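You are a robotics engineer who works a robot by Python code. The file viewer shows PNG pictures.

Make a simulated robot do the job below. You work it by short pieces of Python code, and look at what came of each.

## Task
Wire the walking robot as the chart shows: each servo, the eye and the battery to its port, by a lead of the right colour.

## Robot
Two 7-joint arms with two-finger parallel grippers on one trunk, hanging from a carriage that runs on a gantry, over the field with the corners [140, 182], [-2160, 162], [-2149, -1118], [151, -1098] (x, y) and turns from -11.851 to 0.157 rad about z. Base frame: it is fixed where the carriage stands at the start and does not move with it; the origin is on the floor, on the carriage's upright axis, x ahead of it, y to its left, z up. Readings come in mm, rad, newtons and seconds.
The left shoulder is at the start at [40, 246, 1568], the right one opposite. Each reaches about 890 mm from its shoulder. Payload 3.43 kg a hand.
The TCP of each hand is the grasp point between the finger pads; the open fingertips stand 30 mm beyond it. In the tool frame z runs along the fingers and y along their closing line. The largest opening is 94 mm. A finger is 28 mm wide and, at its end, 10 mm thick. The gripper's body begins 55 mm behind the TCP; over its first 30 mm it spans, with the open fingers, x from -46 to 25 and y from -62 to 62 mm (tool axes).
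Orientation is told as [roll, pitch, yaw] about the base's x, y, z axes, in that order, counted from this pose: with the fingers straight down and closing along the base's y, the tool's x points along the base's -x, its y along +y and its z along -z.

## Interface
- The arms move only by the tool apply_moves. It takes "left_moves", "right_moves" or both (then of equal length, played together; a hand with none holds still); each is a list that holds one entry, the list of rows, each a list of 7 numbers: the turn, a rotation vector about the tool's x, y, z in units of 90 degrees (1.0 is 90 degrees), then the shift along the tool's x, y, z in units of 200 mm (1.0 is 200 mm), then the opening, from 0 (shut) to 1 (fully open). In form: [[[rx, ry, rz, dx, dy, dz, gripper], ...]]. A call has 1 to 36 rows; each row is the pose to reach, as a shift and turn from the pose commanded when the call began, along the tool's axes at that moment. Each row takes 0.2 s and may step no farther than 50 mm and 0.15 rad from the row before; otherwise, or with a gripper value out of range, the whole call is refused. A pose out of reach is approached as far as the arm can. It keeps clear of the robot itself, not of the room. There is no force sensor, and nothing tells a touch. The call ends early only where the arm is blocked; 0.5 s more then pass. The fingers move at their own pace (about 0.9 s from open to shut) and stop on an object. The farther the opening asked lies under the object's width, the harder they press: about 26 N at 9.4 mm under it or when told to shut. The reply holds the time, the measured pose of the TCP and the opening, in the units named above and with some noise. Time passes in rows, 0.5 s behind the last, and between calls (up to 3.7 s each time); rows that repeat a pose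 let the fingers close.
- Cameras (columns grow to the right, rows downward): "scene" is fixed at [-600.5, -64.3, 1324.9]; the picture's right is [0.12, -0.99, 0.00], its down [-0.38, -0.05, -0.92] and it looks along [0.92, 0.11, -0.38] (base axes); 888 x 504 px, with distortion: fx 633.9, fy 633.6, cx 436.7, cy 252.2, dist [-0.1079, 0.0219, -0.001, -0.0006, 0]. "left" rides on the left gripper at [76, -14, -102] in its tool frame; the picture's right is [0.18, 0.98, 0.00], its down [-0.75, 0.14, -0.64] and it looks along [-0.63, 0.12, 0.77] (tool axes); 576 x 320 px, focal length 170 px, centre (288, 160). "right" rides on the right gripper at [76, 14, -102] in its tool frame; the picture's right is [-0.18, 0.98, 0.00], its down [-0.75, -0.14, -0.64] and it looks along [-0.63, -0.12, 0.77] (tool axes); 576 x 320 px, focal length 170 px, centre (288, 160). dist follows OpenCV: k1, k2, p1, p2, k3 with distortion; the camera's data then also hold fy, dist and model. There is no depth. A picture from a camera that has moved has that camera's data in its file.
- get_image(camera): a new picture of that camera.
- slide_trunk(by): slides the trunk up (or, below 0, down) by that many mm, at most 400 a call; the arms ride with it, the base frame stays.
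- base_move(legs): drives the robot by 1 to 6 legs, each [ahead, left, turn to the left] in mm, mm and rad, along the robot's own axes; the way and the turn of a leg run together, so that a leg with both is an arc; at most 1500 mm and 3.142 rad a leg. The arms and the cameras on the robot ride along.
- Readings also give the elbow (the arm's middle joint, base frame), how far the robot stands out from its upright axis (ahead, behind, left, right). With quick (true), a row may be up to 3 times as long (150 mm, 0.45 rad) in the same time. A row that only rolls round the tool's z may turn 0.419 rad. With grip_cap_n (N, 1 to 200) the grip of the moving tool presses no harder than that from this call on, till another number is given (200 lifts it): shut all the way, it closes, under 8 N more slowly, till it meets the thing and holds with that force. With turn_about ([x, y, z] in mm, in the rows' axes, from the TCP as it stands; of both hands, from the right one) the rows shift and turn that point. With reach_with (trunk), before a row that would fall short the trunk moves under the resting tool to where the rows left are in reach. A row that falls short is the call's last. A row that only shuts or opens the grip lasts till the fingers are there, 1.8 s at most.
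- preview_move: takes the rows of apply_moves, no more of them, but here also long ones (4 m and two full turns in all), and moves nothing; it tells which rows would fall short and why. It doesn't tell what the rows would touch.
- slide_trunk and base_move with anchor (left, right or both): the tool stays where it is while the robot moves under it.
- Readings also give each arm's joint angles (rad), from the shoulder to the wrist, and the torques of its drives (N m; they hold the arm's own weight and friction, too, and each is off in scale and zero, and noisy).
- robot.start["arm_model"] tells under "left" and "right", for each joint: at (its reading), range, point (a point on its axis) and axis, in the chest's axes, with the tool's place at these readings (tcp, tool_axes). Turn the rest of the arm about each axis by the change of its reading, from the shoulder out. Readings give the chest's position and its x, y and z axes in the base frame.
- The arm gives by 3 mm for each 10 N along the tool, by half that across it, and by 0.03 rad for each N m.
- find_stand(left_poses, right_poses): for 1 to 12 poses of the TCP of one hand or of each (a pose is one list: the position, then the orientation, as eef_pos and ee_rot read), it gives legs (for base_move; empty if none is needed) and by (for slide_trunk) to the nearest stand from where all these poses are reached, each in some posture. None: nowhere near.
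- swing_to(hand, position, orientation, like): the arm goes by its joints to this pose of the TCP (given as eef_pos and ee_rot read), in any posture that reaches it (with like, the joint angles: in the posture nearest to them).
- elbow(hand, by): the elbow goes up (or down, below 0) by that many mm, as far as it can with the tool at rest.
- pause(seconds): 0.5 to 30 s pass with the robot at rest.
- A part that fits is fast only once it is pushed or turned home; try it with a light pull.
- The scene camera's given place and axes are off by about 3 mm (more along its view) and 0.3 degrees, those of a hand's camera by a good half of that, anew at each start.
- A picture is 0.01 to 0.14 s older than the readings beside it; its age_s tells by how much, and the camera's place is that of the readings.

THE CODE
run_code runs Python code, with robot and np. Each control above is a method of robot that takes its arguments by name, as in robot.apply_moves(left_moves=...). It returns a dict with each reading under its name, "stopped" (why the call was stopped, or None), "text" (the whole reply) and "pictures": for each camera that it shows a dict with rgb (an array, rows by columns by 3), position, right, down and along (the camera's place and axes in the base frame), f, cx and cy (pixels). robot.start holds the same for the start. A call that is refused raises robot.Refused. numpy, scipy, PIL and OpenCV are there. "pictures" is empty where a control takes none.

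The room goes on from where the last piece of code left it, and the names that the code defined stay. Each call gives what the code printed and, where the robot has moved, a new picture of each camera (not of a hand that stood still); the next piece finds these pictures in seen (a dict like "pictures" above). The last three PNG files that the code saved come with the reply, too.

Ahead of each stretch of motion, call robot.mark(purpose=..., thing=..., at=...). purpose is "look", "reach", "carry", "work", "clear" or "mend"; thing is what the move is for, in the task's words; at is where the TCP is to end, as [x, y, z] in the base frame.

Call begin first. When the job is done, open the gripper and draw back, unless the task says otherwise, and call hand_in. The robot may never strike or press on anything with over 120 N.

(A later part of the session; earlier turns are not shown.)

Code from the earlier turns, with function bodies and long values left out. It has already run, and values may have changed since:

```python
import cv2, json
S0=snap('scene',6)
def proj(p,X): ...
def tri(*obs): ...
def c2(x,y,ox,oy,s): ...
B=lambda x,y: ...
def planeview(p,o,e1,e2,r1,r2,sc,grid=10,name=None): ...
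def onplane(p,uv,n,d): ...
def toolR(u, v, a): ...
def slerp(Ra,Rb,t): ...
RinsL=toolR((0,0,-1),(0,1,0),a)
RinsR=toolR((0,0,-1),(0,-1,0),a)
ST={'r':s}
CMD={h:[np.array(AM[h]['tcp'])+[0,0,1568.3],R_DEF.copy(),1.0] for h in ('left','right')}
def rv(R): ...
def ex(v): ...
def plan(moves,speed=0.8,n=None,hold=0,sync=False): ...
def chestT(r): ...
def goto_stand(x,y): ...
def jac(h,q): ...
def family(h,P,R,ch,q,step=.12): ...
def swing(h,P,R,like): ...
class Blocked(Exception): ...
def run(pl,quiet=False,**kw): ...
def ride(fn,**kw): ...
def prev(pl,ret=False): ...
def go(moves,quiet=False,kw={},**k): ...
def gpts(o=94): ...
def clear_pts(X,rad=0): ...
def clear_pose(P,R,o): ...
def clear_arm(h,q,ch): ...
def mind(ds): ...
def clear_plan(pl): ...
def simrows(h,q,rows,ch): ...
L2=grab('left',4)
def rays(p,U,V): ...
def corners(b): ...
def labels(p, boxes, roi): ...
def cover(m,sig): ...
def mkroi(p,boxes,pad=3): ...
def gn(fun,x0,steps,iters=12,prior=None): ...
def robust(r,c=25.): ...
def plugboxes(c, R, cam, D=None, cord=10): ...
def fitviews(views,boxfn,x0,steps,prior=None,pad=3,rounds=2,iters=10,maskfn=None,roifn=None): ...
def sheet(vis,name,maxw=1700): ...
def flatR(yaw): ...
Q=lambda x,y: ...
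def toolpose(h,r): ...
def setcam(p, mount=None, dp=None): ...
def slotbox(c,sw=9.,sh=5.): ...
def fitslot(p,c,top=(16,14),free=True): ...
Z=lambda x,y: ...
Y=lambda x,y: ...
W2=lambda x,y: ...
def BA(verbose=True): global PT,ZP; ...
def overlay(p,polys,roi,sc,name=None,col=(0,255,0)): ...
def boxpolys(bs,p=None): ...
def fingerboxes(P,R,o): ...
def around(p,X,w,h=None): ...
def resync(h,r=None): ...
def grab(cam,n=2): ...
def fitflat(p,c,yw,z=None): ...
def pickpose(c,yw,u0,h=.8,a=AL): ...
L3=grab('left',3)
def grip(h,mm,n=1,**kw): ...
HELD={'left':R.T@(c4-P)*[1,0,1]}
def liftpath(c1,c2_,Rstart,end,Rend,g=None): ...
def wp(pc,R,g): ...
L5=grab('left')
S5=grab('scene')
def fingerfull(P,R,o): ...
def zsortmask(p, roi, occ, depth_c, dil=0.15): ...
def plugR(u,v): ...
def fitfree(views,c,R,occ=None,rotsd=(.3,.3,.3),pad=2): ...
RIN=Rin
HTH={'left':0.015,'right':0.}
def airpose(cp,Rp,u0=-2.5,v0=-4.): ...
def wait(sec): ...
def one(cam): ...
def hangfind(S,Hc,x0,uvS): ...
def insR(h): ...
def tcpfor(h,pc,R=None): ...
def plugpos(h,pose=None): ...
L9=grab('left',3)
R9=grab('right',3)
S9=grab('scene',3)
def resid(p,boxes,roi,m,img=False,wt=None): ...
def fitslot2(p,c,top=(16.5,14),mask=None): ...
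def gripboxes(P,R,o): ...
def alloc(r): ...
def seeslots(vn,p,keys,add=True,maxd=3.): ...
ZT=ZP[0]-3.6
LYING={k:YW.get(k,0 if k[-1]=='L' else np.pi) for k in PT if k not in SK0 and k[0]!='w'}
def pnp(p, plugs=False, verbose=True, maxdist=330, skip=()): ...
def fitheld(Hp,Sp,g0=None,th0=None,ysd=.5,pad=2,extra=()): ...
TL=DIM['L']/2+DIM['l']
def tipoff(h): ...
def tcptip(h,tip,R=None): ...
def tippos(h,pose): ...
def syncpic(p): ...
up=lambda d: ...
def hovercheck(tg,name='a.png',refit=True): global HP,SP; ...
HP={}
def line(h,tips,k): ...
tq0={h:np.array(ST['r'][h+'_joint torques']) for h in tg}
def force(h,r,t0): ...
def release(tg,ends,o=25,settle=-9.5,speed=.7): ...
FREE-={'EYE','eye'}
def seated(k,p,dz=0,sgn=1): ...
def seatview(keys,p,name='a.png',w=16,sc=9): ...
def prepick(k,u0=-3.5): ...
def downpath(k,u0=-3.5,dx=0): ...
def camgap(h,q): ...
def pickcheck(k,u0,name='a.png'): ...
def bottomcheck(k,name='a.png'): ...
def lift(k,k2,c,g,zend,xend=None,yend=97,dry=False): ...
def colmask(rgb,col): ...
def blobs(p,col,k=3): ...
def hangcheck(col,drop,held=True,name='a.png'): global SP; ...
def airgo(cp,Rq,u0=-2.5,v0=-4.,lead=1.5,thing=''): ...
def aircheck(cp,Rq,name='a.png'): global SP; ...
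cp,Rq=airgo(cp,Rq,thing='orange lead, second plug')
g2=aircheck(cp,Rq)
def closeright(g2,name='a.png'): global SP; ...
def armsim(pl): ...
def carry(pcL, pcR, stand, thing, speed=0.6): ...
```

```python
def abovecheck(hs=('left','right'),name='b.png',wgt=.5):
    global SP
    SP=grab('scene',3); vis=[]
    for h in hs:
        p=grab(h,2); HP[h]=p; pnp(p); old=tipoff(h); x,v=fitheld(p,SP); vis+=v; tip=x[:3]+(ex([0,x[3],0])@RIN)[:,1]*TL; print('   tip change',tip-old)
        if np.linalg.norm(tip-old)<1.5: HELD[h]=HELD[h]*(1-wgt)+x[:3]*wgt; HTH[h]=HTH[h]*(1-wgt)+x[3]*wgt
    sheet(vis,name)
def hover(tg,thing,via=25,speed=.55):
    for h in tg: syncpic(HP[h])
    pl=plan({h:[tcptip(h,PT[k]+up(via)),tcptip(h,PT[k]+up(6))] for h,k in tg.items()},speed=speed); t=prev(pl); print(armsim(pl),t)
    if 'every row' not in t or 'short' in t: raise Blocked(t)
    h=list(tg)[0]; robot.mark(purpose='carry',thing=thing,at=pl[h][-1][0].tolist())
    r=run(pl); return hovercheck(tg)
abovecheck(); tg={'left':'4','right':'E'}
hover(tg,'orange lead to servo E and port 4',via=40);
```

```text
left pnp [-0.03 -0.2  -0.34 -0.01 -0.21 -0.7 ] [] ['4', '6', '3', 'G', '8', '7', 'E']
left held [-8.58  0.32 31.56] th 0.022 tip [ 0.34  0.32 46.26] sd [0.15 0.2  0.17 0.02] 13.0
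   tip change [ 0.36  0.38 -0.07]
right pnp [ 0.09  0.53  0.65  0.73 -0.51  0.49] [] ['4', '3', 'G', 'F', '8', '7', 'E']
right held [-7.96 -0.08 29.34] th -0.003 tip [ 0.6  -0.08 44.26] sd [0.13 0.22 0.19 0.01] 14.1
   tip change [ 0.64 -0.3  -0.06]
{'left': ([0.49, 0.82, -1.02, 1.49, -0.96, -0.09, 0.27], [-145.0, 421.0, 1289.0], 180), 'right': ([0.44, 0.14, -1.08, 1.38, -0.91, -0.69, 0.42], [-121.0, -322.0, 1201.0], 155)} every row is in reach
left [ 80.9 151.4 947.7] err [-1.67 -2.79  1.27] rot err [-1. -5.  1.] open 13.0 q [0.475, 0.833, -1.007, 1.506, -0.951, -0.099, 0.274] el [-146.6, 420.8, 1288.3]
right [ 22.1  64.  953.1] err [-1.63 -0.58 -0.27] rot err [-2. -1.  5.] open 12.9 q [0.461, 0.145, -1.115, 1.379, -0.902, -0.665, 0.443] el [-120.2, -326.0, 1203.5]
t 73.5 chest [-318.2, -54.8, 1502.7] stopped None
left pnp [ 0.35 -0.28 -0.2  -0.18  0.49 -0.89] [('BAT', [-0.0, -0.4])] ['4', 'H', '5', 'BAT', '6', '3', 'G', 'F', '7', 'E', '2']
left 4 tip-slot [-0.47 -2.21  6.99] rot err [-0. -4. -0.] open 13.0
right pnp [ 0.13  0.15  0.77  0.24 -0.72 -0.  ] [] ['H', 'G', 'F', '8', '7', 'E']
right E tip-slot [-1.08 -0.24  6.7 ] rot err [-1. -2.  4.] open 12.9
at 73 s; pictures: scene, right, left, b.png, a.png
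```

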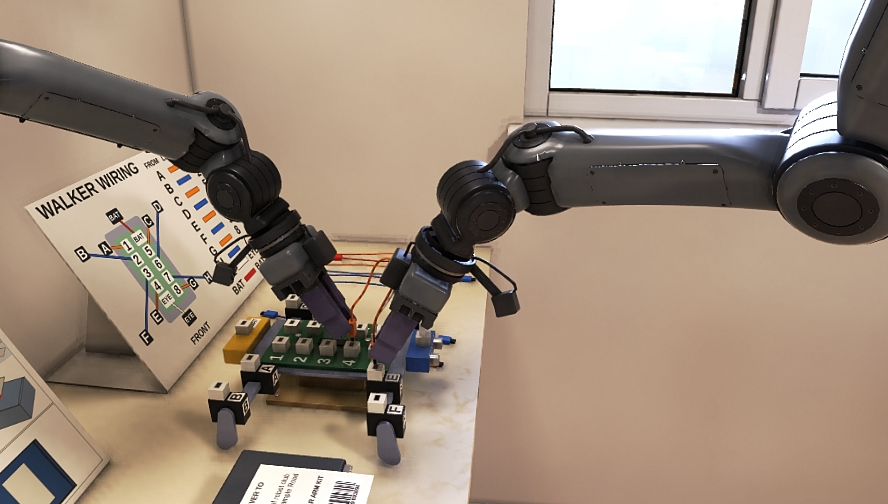

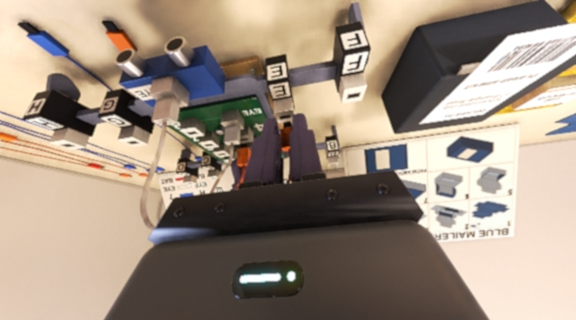

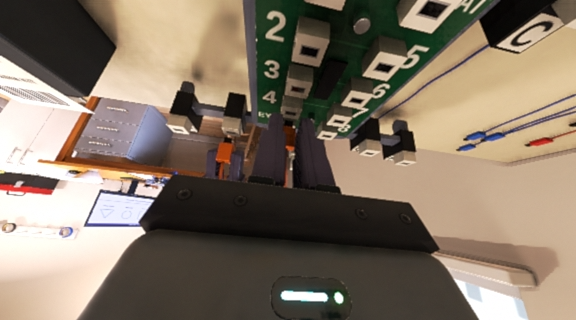

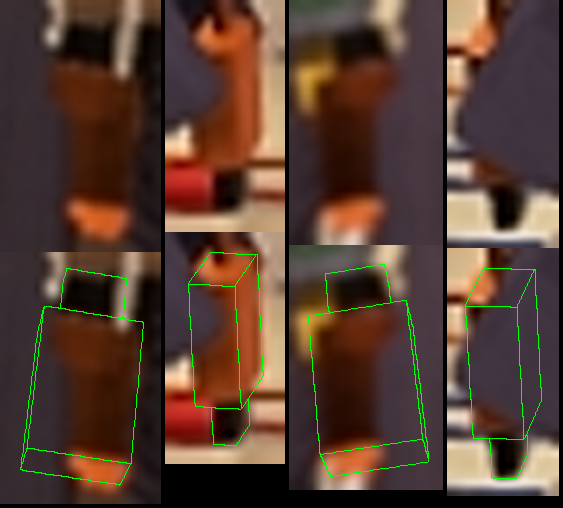

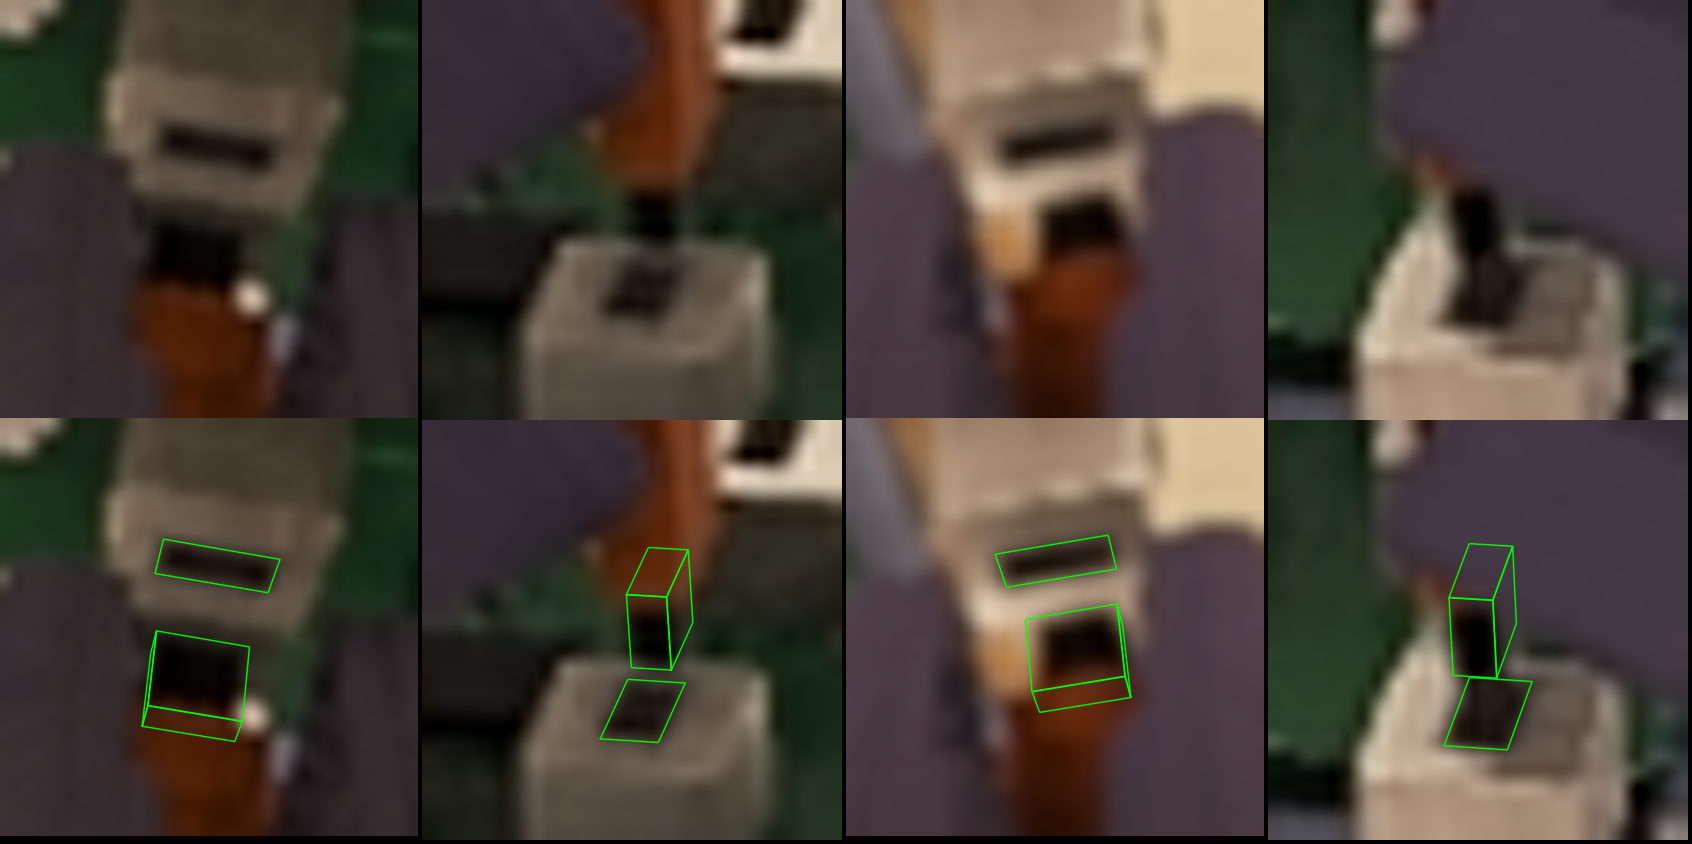

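```python
def tiperr(h,k,n=2):
    p=grab(h,n); HP[h]=p; pnp(p,verbose=False,skip=(k,) if tippos(h,p['tp'])[2]-PT[k][2]<4.5 else ()); e=tippos(h,p['tp'])-PT[k]; print(h,k,'tip',e,len(p.get('ob',[])),'marks'); return e
def insert(tg,thing,depth=-13.,tol=.7):
    global tq0
    for h,k in tg.items(): tiperr(h,k); syncpic(HP[h])
    h0=list(tg)[0]; robot.mark(purpose='work',thing=thing,at=tcptip(h0,PT[tg[h0]]+up(-8))[0].tolist())
    run({h:line(h,[(0,0,4),(0,0,2)],k) for h,k in tg.items()},quiet=True)
    es={h:tiperr(h,k) for h,k in tg.items()}
    if max(np.abs(e[:2]).max() for e in es.values())>1.3: raise Blocked('off line')
    tq0={h:np.array(ST['r'][h+'_joint torques']) for h in tg}
    for h in tg: syncpic(HP[h])
    r=run({h:line(h,[(0,0,.5),(0,0,-2),(0,0,-5),(0,0,-8),(0,0,-11),(0,0,depth)],k) for h,k in tg.items()},quiet=True)
    for h in tg: print(h,'force on hand',force(h,r,tq0[h]))
    return hovercheck(tg)
insert(tg,'orange lead: press plugs into servo E and port 4');
```

```text
left 4 tip [-0.47 -2.22  6.98] 11 marks
right E tip [-1.07 -0.24  6.7 ] 6 marks
left 4 tip [0.07 1.02 2.42] 8 marks
right E tip [0.38 1.13 0.52] 1 marks
left force on hand [-3.56  0.18 16.2 ]
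right force on hand [-1.28 -2.77  9.92]
left pnp [ 1.38 -0.94  0.81 -0.76 -0.07 -1.5 ] [('1', [0.3, -0.1])] ['5', 'BAT', '6', '1', '3', '7', '2']
left 4 tip-slot [ 0.57  0.37 -8.2 ] rot err [-15.  -3.  -4.] open 13.0
right pnp [ 0.99  1.09  1.08  0.19  0.18 -0.35] [] ['F']
right E tip-slot [ 0.17  0.62 -8.8 ] rot err [10.  4.  2.] open 12.9
at 76 s; pictures: scene, right, left, a.png
```

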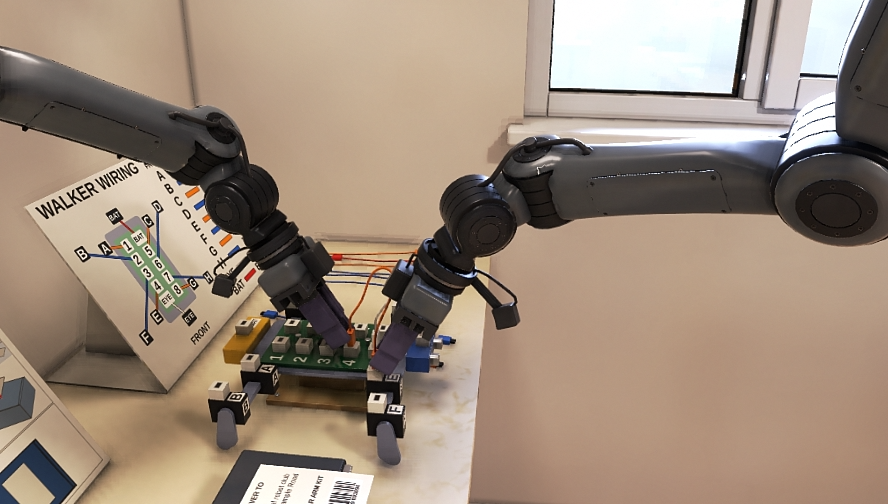

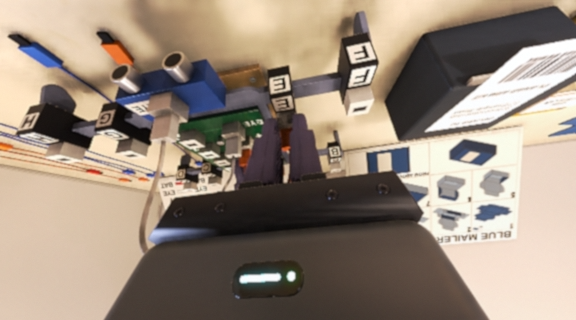

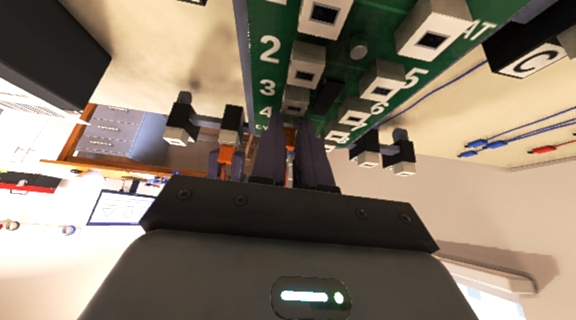

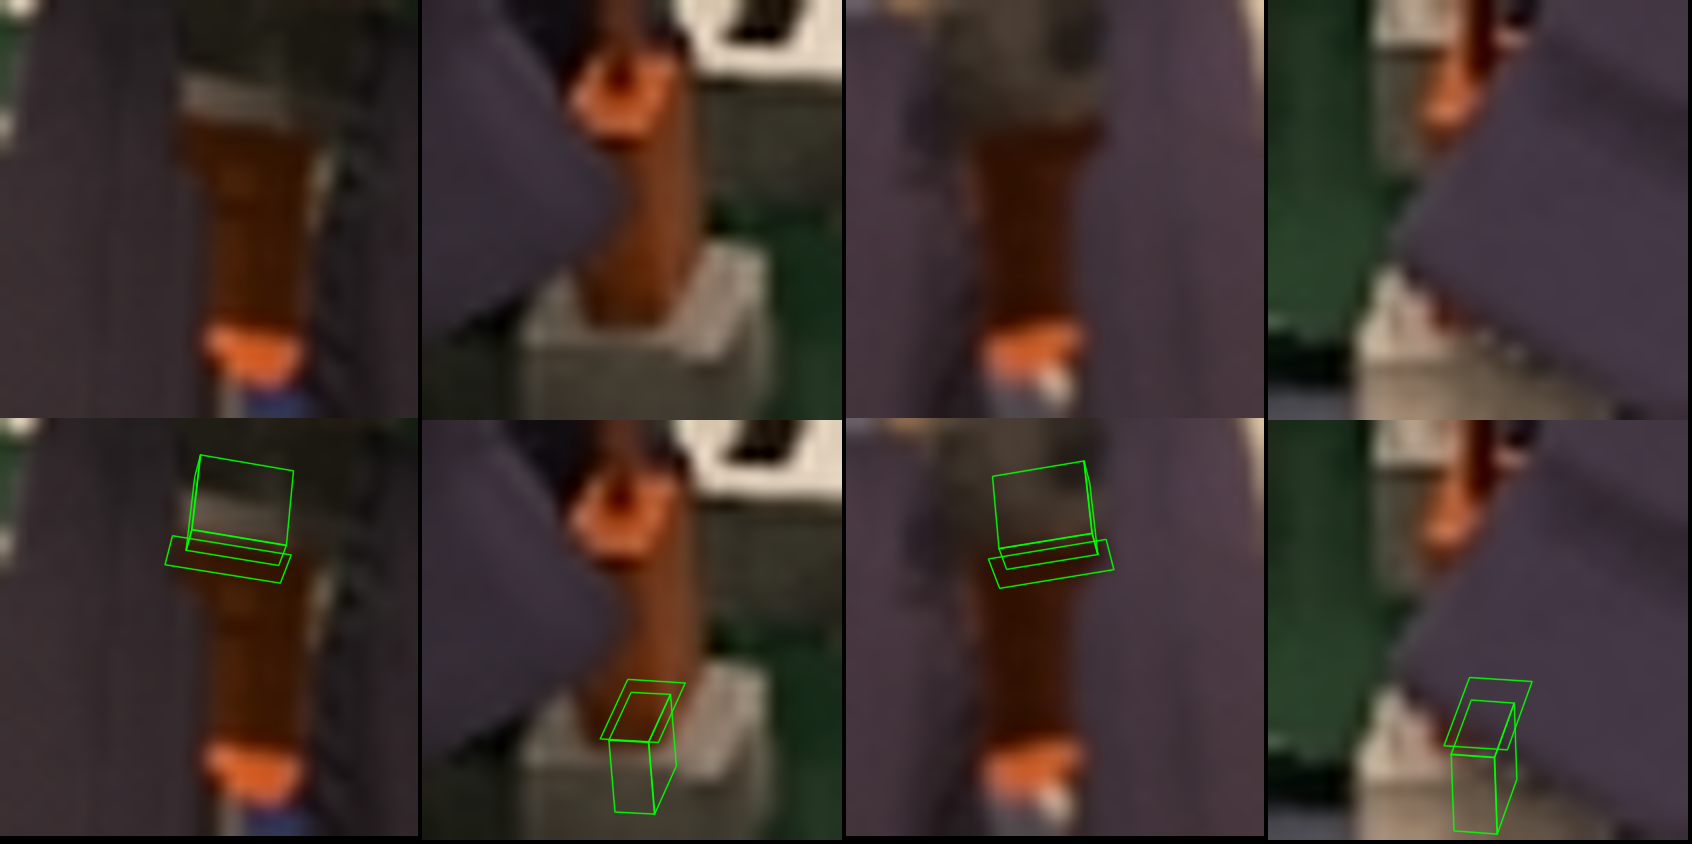

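```python
def pull(tg,thing,to=-6.6):
    h0=list(tg)[0]; robot.mark(purpose='work',thing=thing,at=tcptip(h0,PT[tg[h0]]+up(to))[0].tolist())
    r=run({h:line(h,[(0,0,-9.5),(0,0,to)],k) for h,k in tg.items()},quiet=True); ok=True
    for h,k in tg.items():
        f=force(h,r,tq0[h]); e=tiperr(h,k); print('   pull force',f); ok&=(f[2]<-1.5 and e[2]<-6.6)
    return ok
print(pull(tg,'orange lead: light pull on both plugs'))
print('F foot tip',onplane(S0,(390,466),(1,0,0),-55),'B',onplane(S0,(226,450),(1,0,0),-55),'H',onplane(S0,B(578,886),(1,0,0),266))
print('servo F bottom',onplane(S0,c2(835,810,195,235,4),(1,0,0),-50),onplane(S0,c2(692,803,195,235,4),(1,0,0),-50))
print('D foot',tri((L2,c2(1010,550,0,60,6)),(L3,(135,138))))
ims=[]
for S,p,h in ((S9,L9,'left'),(S9,R9,'right'),(S5,L5,'left')):
    P,R=p['tp']; ims.append(planeview(S,P+R@[0,-14 if h=='left' else 14,0],R[:,0],R[:,2],(-70,130),(-230,40),2.8,20))
sheet(ims,'a.png',1800)
```

```text
left 4 tip [ 0.54  0.48 -8.25] 8 marks
   pull force [ 0.98 -2.23 -0.2 ]
right E tip [ 0.09  0.47 -8.4 ] 1 marks
   pull force [ 0.71  3.59 -5.49]
False
F foot tip [-55.    56.45 827.87] B [-55.   253.34 827.76] H [266.    56.61 826.41]
servo F bottom [-50.    40.59 866.19] [-50.    81.18 864.46]
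D foot (array([260.3 , 256.22, 820.95]), [array([ 0., -0.]), array([-0.,  0.])])
at 76 s; pictures: scene, a.png
```

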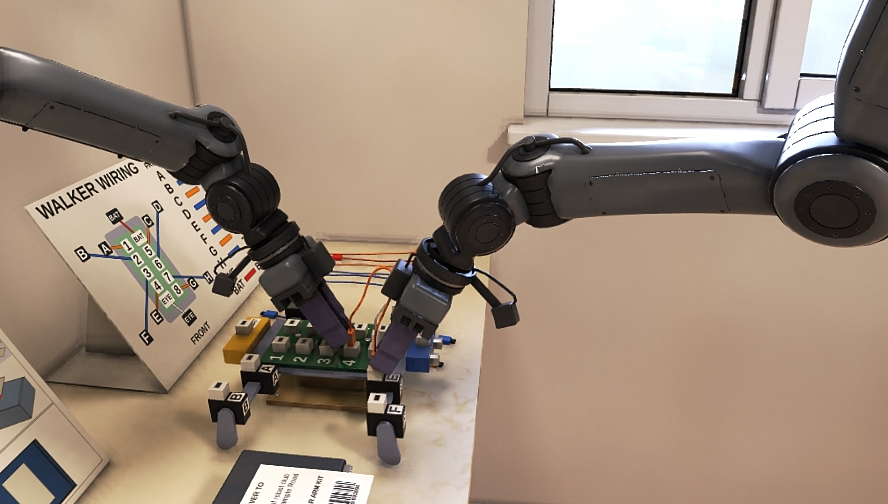

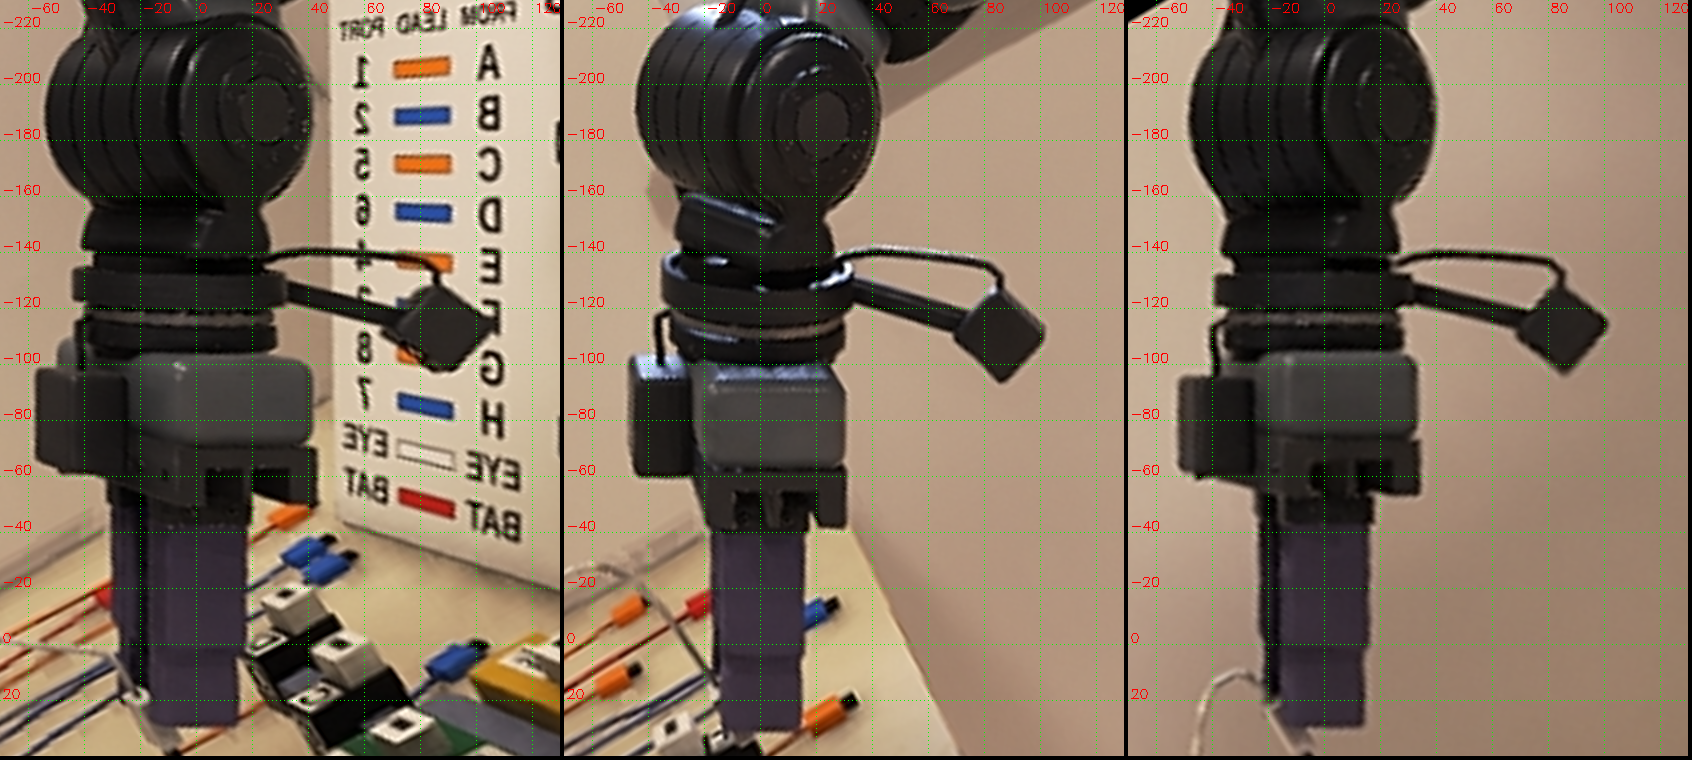

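```python
r=run({'left':line('left',[(0,0,-5.2)],'4')},quiet=True); f=force('left',r,tq0['left']); e=tiperr('left','4'); print(f)
assert e[2]<-6.8 and f[2]<-1
def gpts(o=94):
    g=[]
    for sy in (-1,1):
        for sx in (-14,14): g+= [(sx,sy*o/2,30),(sx,sy*(o/2+10),30),(sx*1.15,sy*(o/2+18),3),(sx*1.15,sy*(o/2+18),-50)]
        for sx in (-24,25):
            for yy in (20,40,62): g+=[(sx,sy*yy,-55),(sx,sy*yy,-105)]
        g+=[(-46,sy*62,-55),(-46,sy*20,-55),(-46,sy*62,-100),(102,sy*30,-113),(85,sy*30,-96),(86,sy*30,-138)]
    return np.array(g,float)
robot.mark(purpose='clear',thing='orange lead',at=[83,215,1010])
r=release(tg,{'left':[((83,215,1010),RinsL,30)],'right':[((30,-50,1010),RinsR,30)]})
FREE-={'4','E'}; print(r['stands out'])
SA=grab('scene',3); seatview(['4','E','EYE','eye'],SA)
```

```text
left 4 tip [ 0.49  0.53 -8.17] 8 marks
[ 2.57 -3.24 -5.61]
left [  82.2  217.5 1008.7] err [-0.8  2.5 -1.3] rot err [4. 0. 7.] open 28.9 q [0.497, 1.016, -0.93, 1.637, -1.061, -0.012, 0.326] el [-161.2, 463.5, 1333.5]
right [  29.   -50.1 1009.9] err [-1.  -0.1 -0.1] rot err [0. 3. 5.] open 29.2 q [0.429, 0.431, -0.944, 1.721, -1.152, -0.592, 0.606] el [-132.1, -421.5, 1219.0]
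t 79.5 chest [-319.4, -56.5, 1501.7] stopped None
[446.0, 94.0, 601.0, 445.0]
at 79 s; pictures: scene, right, left, a.png
```

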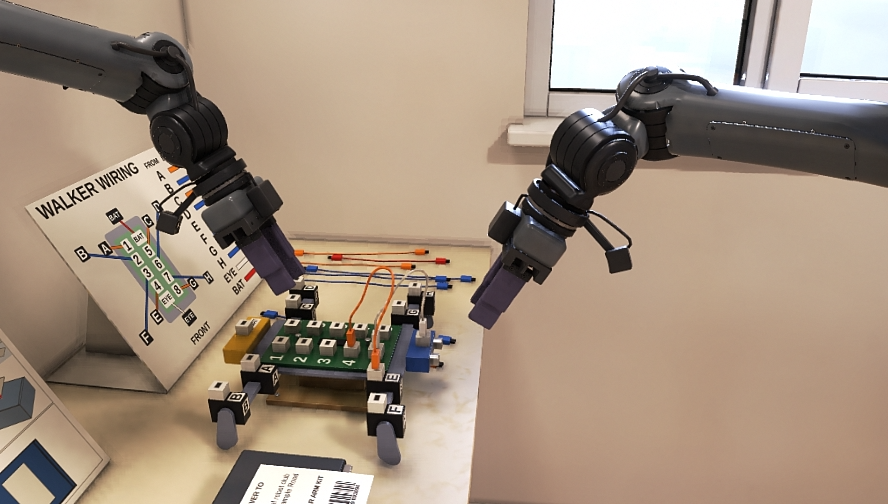

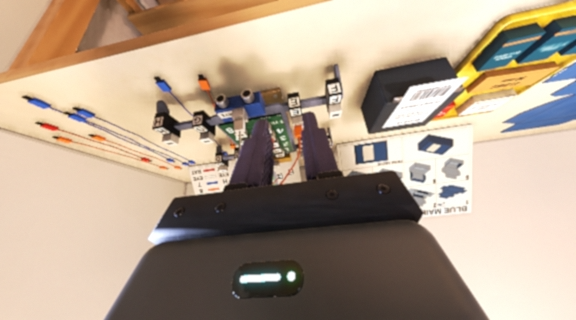

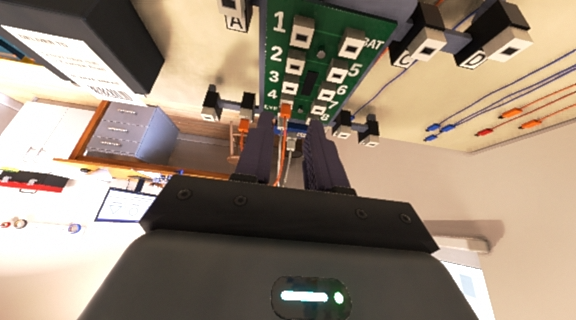

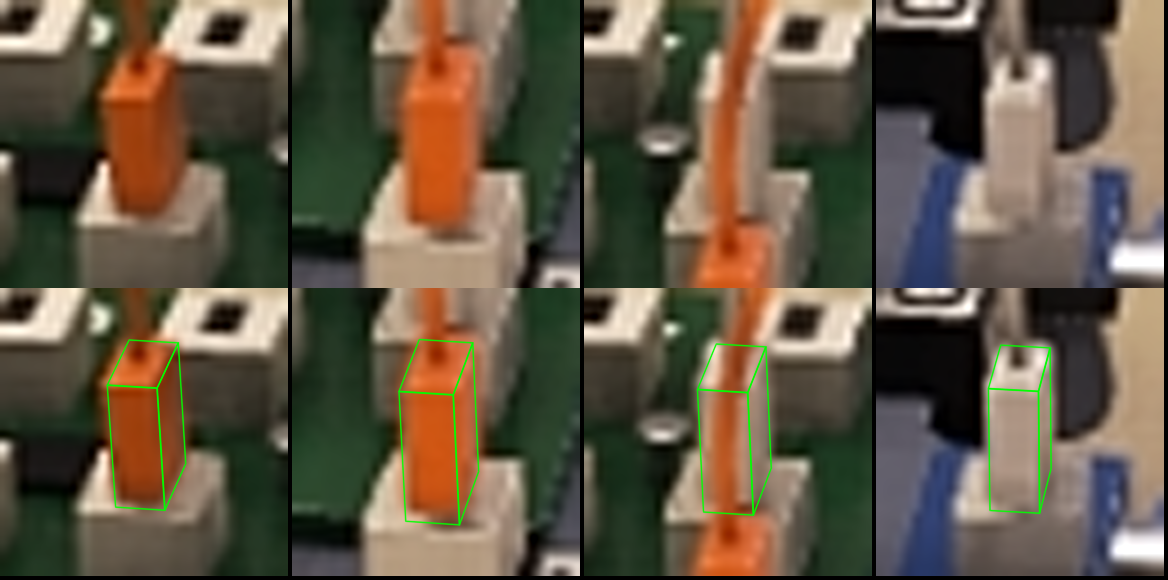

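```python
def vertpose(c,yw,uc,a=0.,h=.8):
    u=flatR(yw)[:,1]; R=toolR(u,(0,0,1),a); lo=min((R@[sx,0,30])[2] for sx in (-14,14)); tipc=np.array([c[0],c[1],0])+u*uc
    P=tipc-R@[0,0,30]; P[2]=ZT+h-lo; return P,R
Pv,Rv=vertpose(PT['b4L'],-0.12,10.)
robot.mark(purpose='reach',thing='blue lead under the legs',at=Pv.tolist())
r=goto_stand(-40,-85); resync('left'); resync('right')
pl=plan({'left':[((315,290,975),slerp(RinsL,Rv,.7),30),(Pv+[0,0,40],Rv,30)],'right':[((355,-50,950),RinsR,32)]},speed=.7)
print(clear_plan(pl),clear_pose(Pv,Rv,28),armsim(pl),prev(pl))
```

```text
left [ 360.   186.1 1008.9] err [-1.8   1.04 -2.  ] rot err [1. 2. 7.] open 28.9 q [0.497, 1.014, -0.93, 1.635, -1.063, -0.012, 0.326] el [119.9, 434.0, 1333.1]
right [ 306.7  -82.5 1010.2] err [-0.43 -2.9  -0.7 ] rot err [-2.  3.  6.] open 29.2 q [0.429, 0.431, -0.946, 1.721, -1.152, -0.593, 0.606] el [139.8, -453.8, 1220.5]
t 81.7 chest [-42.3, -83.9, 1502.6] stopped None
[[0.9999, -0.0163, 0.0001], [0.0163, 0.9999, 0.0], [-0.0001, 0.0, 1.0]]
{'left': {'table': 41, 'wallx': 220, 'wally': 147, 'sill': 278, 'walker': 29, 'chart': 36}, 'right': {'table': 98, 'wallx': 223, 'wally': 608, 'sill': 151, 'walker': 85, 'chart': 422}} {'table': 0.7999999999999545, 'wallx': 291.12589950677574, 'wally': 146.57251374313933, 'sill': 416.1550610399392, 'walker': 20.294686077599238, 'chart': 17.18076797226834} {'left': ([0.39, 1.06, -1.12, 1.5, -0.87, -0.42, 0.03], [83.0, 444.0, 1332.0], 166), 'right': ([0.49, 0.29, -0.99, 1.37, -0.99, -0.53, 0.38], [169.0, -402.0, 1218.0], 162)} every row is in reach
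at 82 s; pictures: scene, right, left
```

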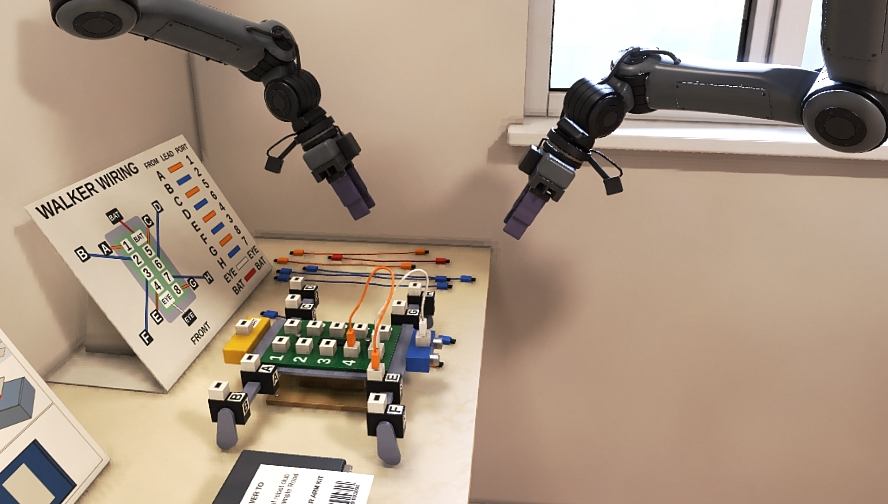

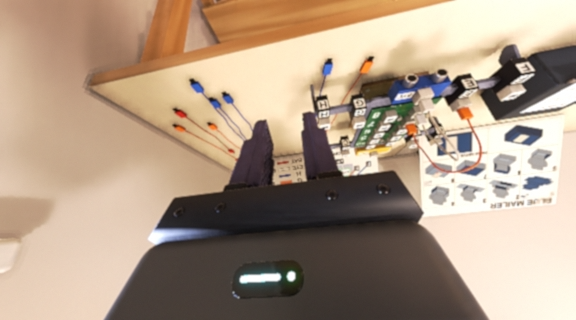

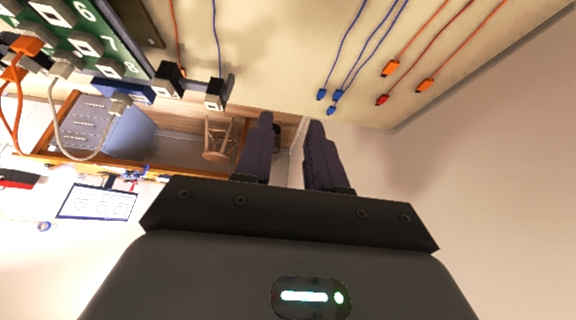

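```python
def goto_stand(x,y):
    c,A=chestT(ST['r']); yaw=np.arctan2(A[1,0],A[0,0]); tr=-yaw if abs(yaw)>.012 else 0.; d=ex([0,0,yaw+tr/2]).T@np.array([x-c[0],y-c[1],0])
    return ride(robot.base_move,legs=[[float(d[0]),float(d[1]),float(tr)]])
r=run(pl)
p=grab('left',3); HP['left']=p; pnp(p,True,maxdist=300); c,yw,v=fitflat(p,PT['b4L'],LYING['b4L']); print(c,yw,PT['b4L']); PT['b4L']=c; LYING['b4L']=yw
sheet(v+[overlay(p,[],around(p,c,80,60),5)],'a.png')
```

```text
left [286.3 334.4 891.9] err [1.97 0.83 0.85] rot err [ 2. -4. -2.] open 28.9 q [0.363, 1.077, -1.094, 1.51, -0.859, -0.424, 0.033] el [85.8, 444.1, 1334.0]
right [355.6 -50.1 949.8] err [ 0.6 -0.1 -0.2] rot err [ 2. -2.  4.] open 31.8 q [0.499, 0.276, -1.004, 1.349, -0.99, -0.522, 0.367] el [164.9, -403.3, 1218.2]
t 84.2 chest [-41.9, -83.9, 1502.6] stopped None
left pnp [ 0.2  -0.43  0.26  0.51  0.68  1.43] [('b1L', [-0.3, 0.0]), ('b4L', [-0.1, -0.4])] ['bat', 'b1L', 'b2L', 'b3L', 'b4L', 'o2L']
[283.25 323.18 823.85] -0.15193938846844995 [283.13 323.64 823.86]
at 84 s; pictures: scene, right, left, a.png
```

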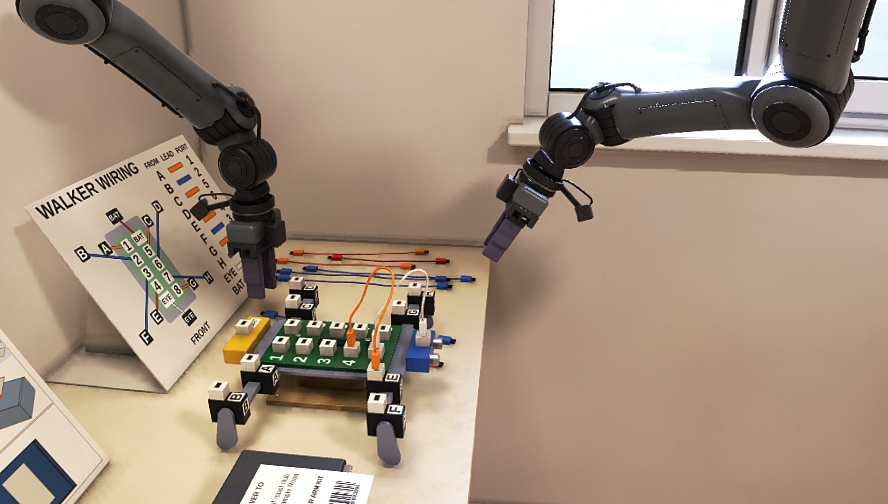

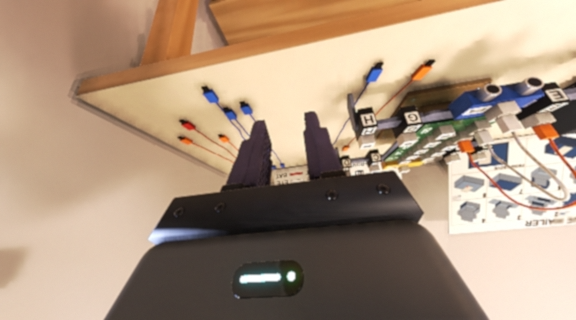

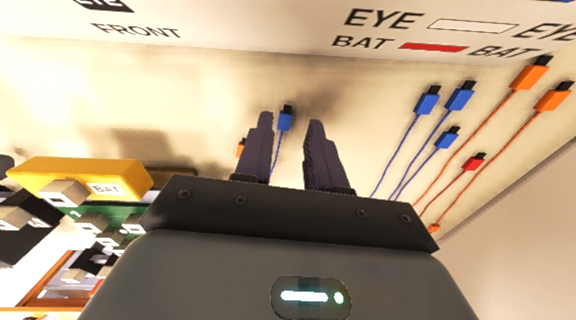

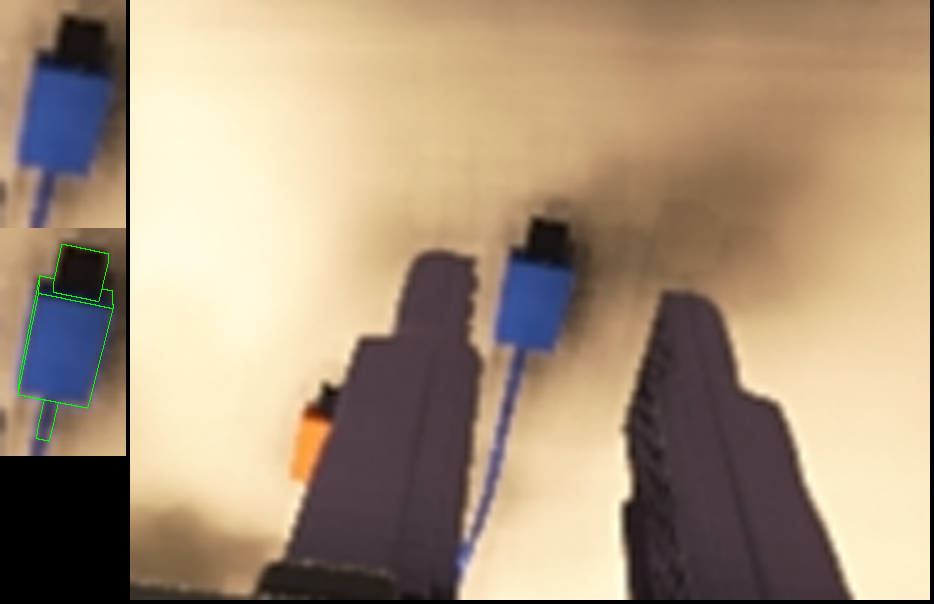

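```python
syncpic(HP['left']); Pv,Rv=vertpose(c,-0.14,10.,h=1.2)
r=go({'left':[(Pv,Rv,27)]},speed=.35,quiet=True); r=grip('left',0); print(r['left_opening']); assert 11<r['left_opening']<15
gv=Rv.T@(c-Pv); tgt=np.array([347,316,c[2]+1.0]); R2_=toolR(flatR(0.0)[:,1],(0,0,1),0.)
robot.mark(purpose='carry',thing='blue lead out from under the legs',at=wp(tgt,R2_,gv)[0].tolist())
r=go({'left':[wp((c+tgt)/2+[0,2,1.5],slerp(Rv,R2_,.5),gv)+(0,),wp(tgt-[0,0,.7],R2_,gv)+(0,)]},speed=.35)
p=grab('left',2); SP=grab('scene',2); pr_=grab('right',2)
sheet([overlay(p,[],(180,40,400,200),4),overlay(pr_,[],(260,40,460,180),4)],'a.png')
```

```text
13.0
left [344.3 324.9 851.1] err [-2.7  -1.1  -0.65] rot err [ 0.  6. -5.] open 13.0 q [0.463, 0.853, -1.079, 1.164, -0.888, -0.398, -0.002] el [128.4, 396.1, 1292.7]
t 88.2 chest [-41.9, -83.9, 1502.6] stopped None
at 88 s; pictures: scene, left, a.png
```

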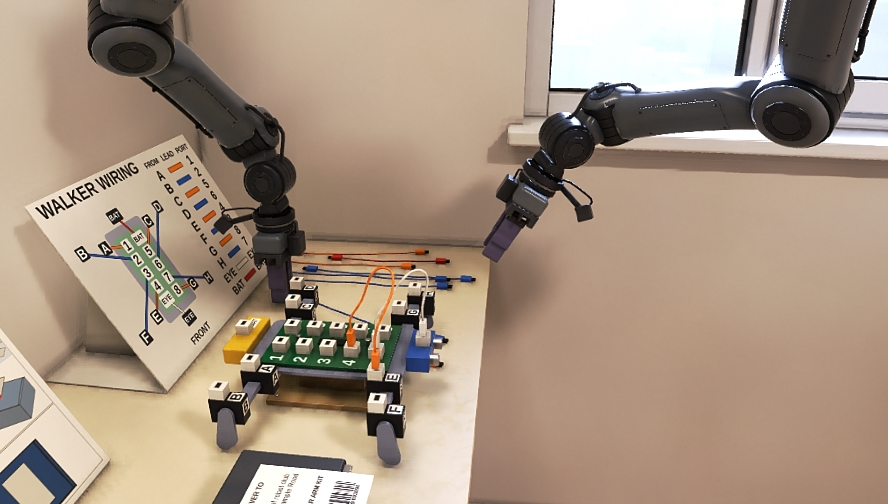

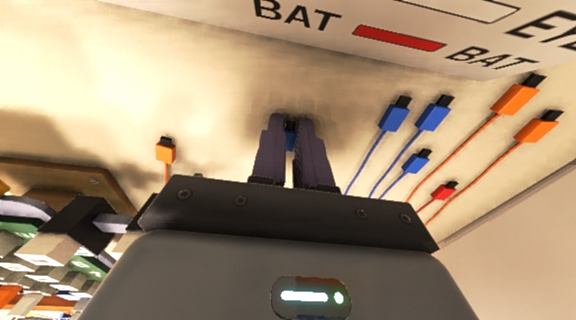

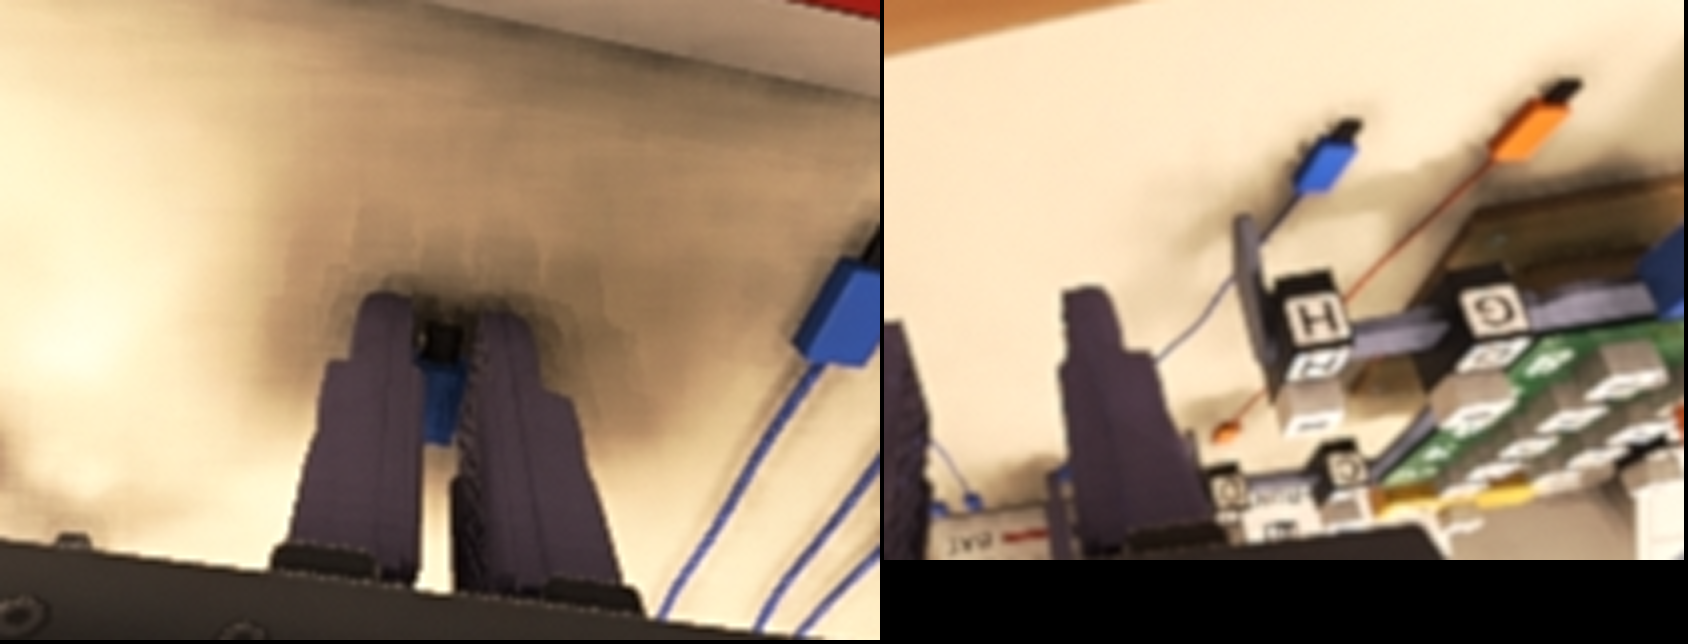

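```python
def pivot(k,cest,yw,thing,u0=-3.5):
    resync('left'); P0,R0=CMD['left'][:2]; grip('left',27)
    Pe,Re=pickpose(cest,yw,u0,h=3.5); c1a=P0+R0@[-14,0,30]; c1b=Pe+Re@[-14,0,30]; w=[]
    for t in (.15,.4,.7,1.):
        R=slerp(R0,Re,t); c1=c1a+(c1b-c1a)*t+up(3*np.sin(np.pi*t)); w.append((c1-R@[-14,0,30],R,27))
    pl=plan({'left':w},speed=.75); t=prev(pl); a=armsim(pl); print(clear_plan(pl),a,t)
    if 'every row' not in t or a['left'][2]<76: raise Blocked(t)
    robot.mark(purpose='reach',thing=thing,at=Pe.tolist()); run(pl); PT[k]=np.array([cest[0],cest[1],ZT+3.6]); LYING[k]=yw
P,R=toolpose('left',ST['r']); cest=P+R@(gv*[1,0,1]); print(cest); LYING.pop('b4R')
pivot('b4L',cest,0.,'blue lead')
Pp,Rp_=pickcheck('b4L',-3.5); print(clear_pose(Pp,Rp_,27))
```

```text
[344.62 314.83 823.73]
{'left': {'table': 1, 'wallx': 233, 'wally': 161, 'sill': 334, 'walker': 8, 'chart': 32}} {'left': ([0.57, 0.27, -1.32, 0.64, -0.95, -1.47, 0.27], [186.0, 225.0, 1226.0], 102)} every row is in reach
left [345.1 291.8 850.4] err [ 0.48 -0.55 -0.48] rot err [-3. -1.  1.] open 26.9 q [0.565, 0.288, -1.304, 0.644, -0.967, -1.466, 0.291] el [191.0, 226.3, 1225.1]
t 92.7 chest [-41.9, -83.9, 1502.6] stopped None
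left pnp [-0.53  0.42  0.27 -0.08  0.3   0.03] [('b4L', [-0.1, 2.5])] ['b1L', 'b2L', 'b3L', 'b4L', 'o4L', 'redL']
b4L [344.5  317.45 823.85] -0.145 move [-2.8   2.79 -2.16]
{'table': 0.7999999999999545, 'wallx': 242.4433486735682, 'wally': 253.77583780517125, 'sill': 340.263711919754, 'walker': 0.0, 'chart': 57.841265011596604}
at 93 s; pictures: scene, left, a.png
```

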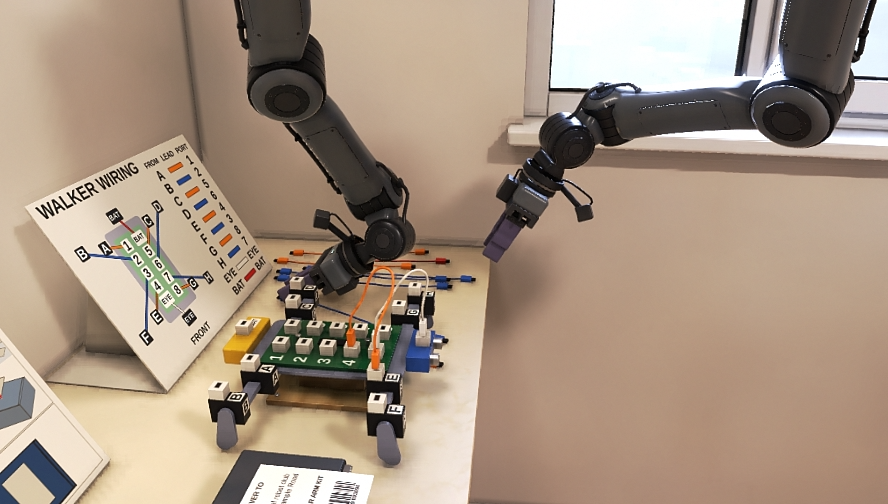

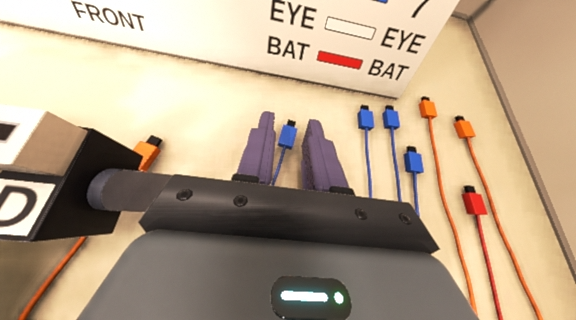

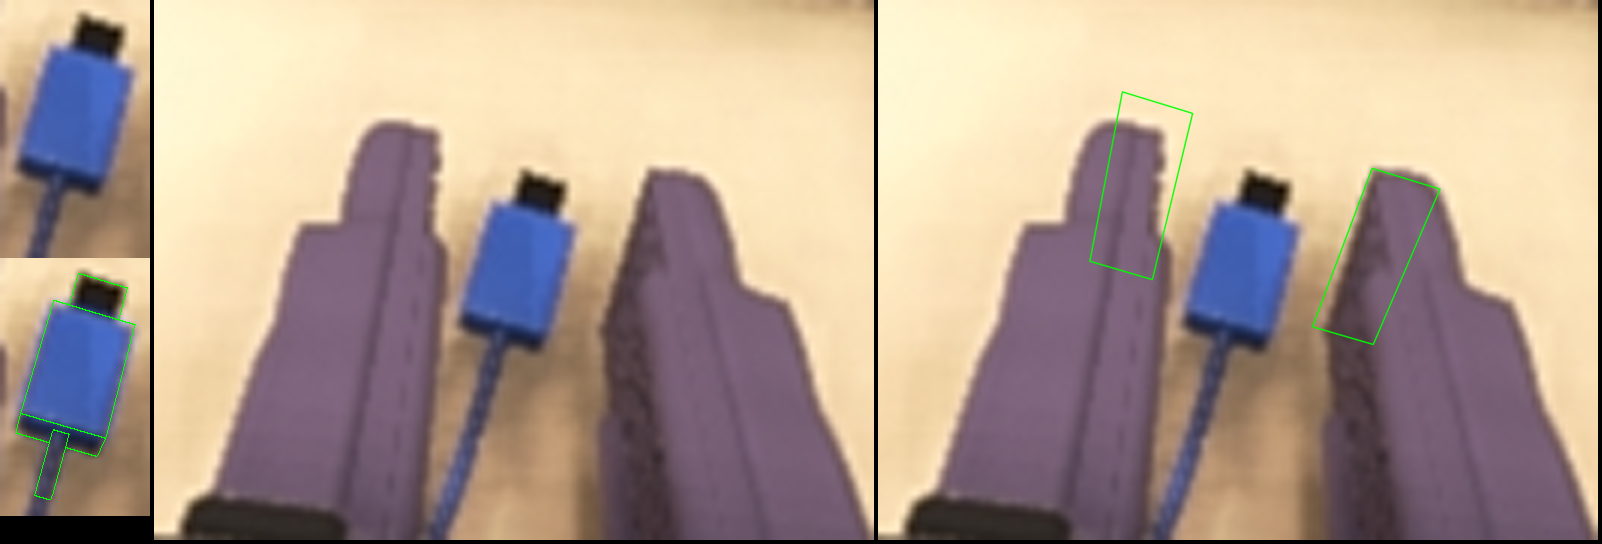

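```python
c=PT['b4L']+[-.7,0,0]; Pp,Rp_=pickpose(c,-0.02,-3.5); syncpic(HP['left'])
r=run(plan({'left':[(Pp,Rp_,27)]},n=2),quiet=True); c,g=bottomcheck('b4L')
r=grip('left',0); print(r['left_opening']); resync('left'); LYING.pop('b4L')
def liftw(w,g,speed=.65):
    HELD['left']=g*[1,0,1]; HTH['left']=0.; g=HELD['left']; Rs=CMD['left'][1]
    pl=plan({'left':[wp(pc,slerp(Rs,RinsL,f),g)+(0,) for pc,f in w]},speed=speed); pl={'left':[(P,R,0.) for P,R,o in pl['left']]}
    t=prev(pl); print(len(pl['left']),clear_plan(pl),armsim(pl),t)
    if 'every row' not in t: raise Blocked(t)
    return pl
pl=liftw([((346,315,845),.06),((348,305,882),.4),((348,295,930),.65),((348,282,990),.85),((348,262,1040),1)],g)
```

```text
c1 height 0.49 u0 -3.58 side 0.61 yaw diff -0.124 g [-9.55  0.61 31.53]
12.8
22 {'left': {'table': 6, 'wallx': 230, 'wally': 152, 'sill': 316, 'walker': 6, 'chart': 63}} {'left': ([0.31, 1.13, -0.55, 1.62, -1.29, 0.09, 0.18], [73.0, 462.0, 1359.0], 101)} every row is in reach
at 94 s; pictures: scene, left, a.png
```

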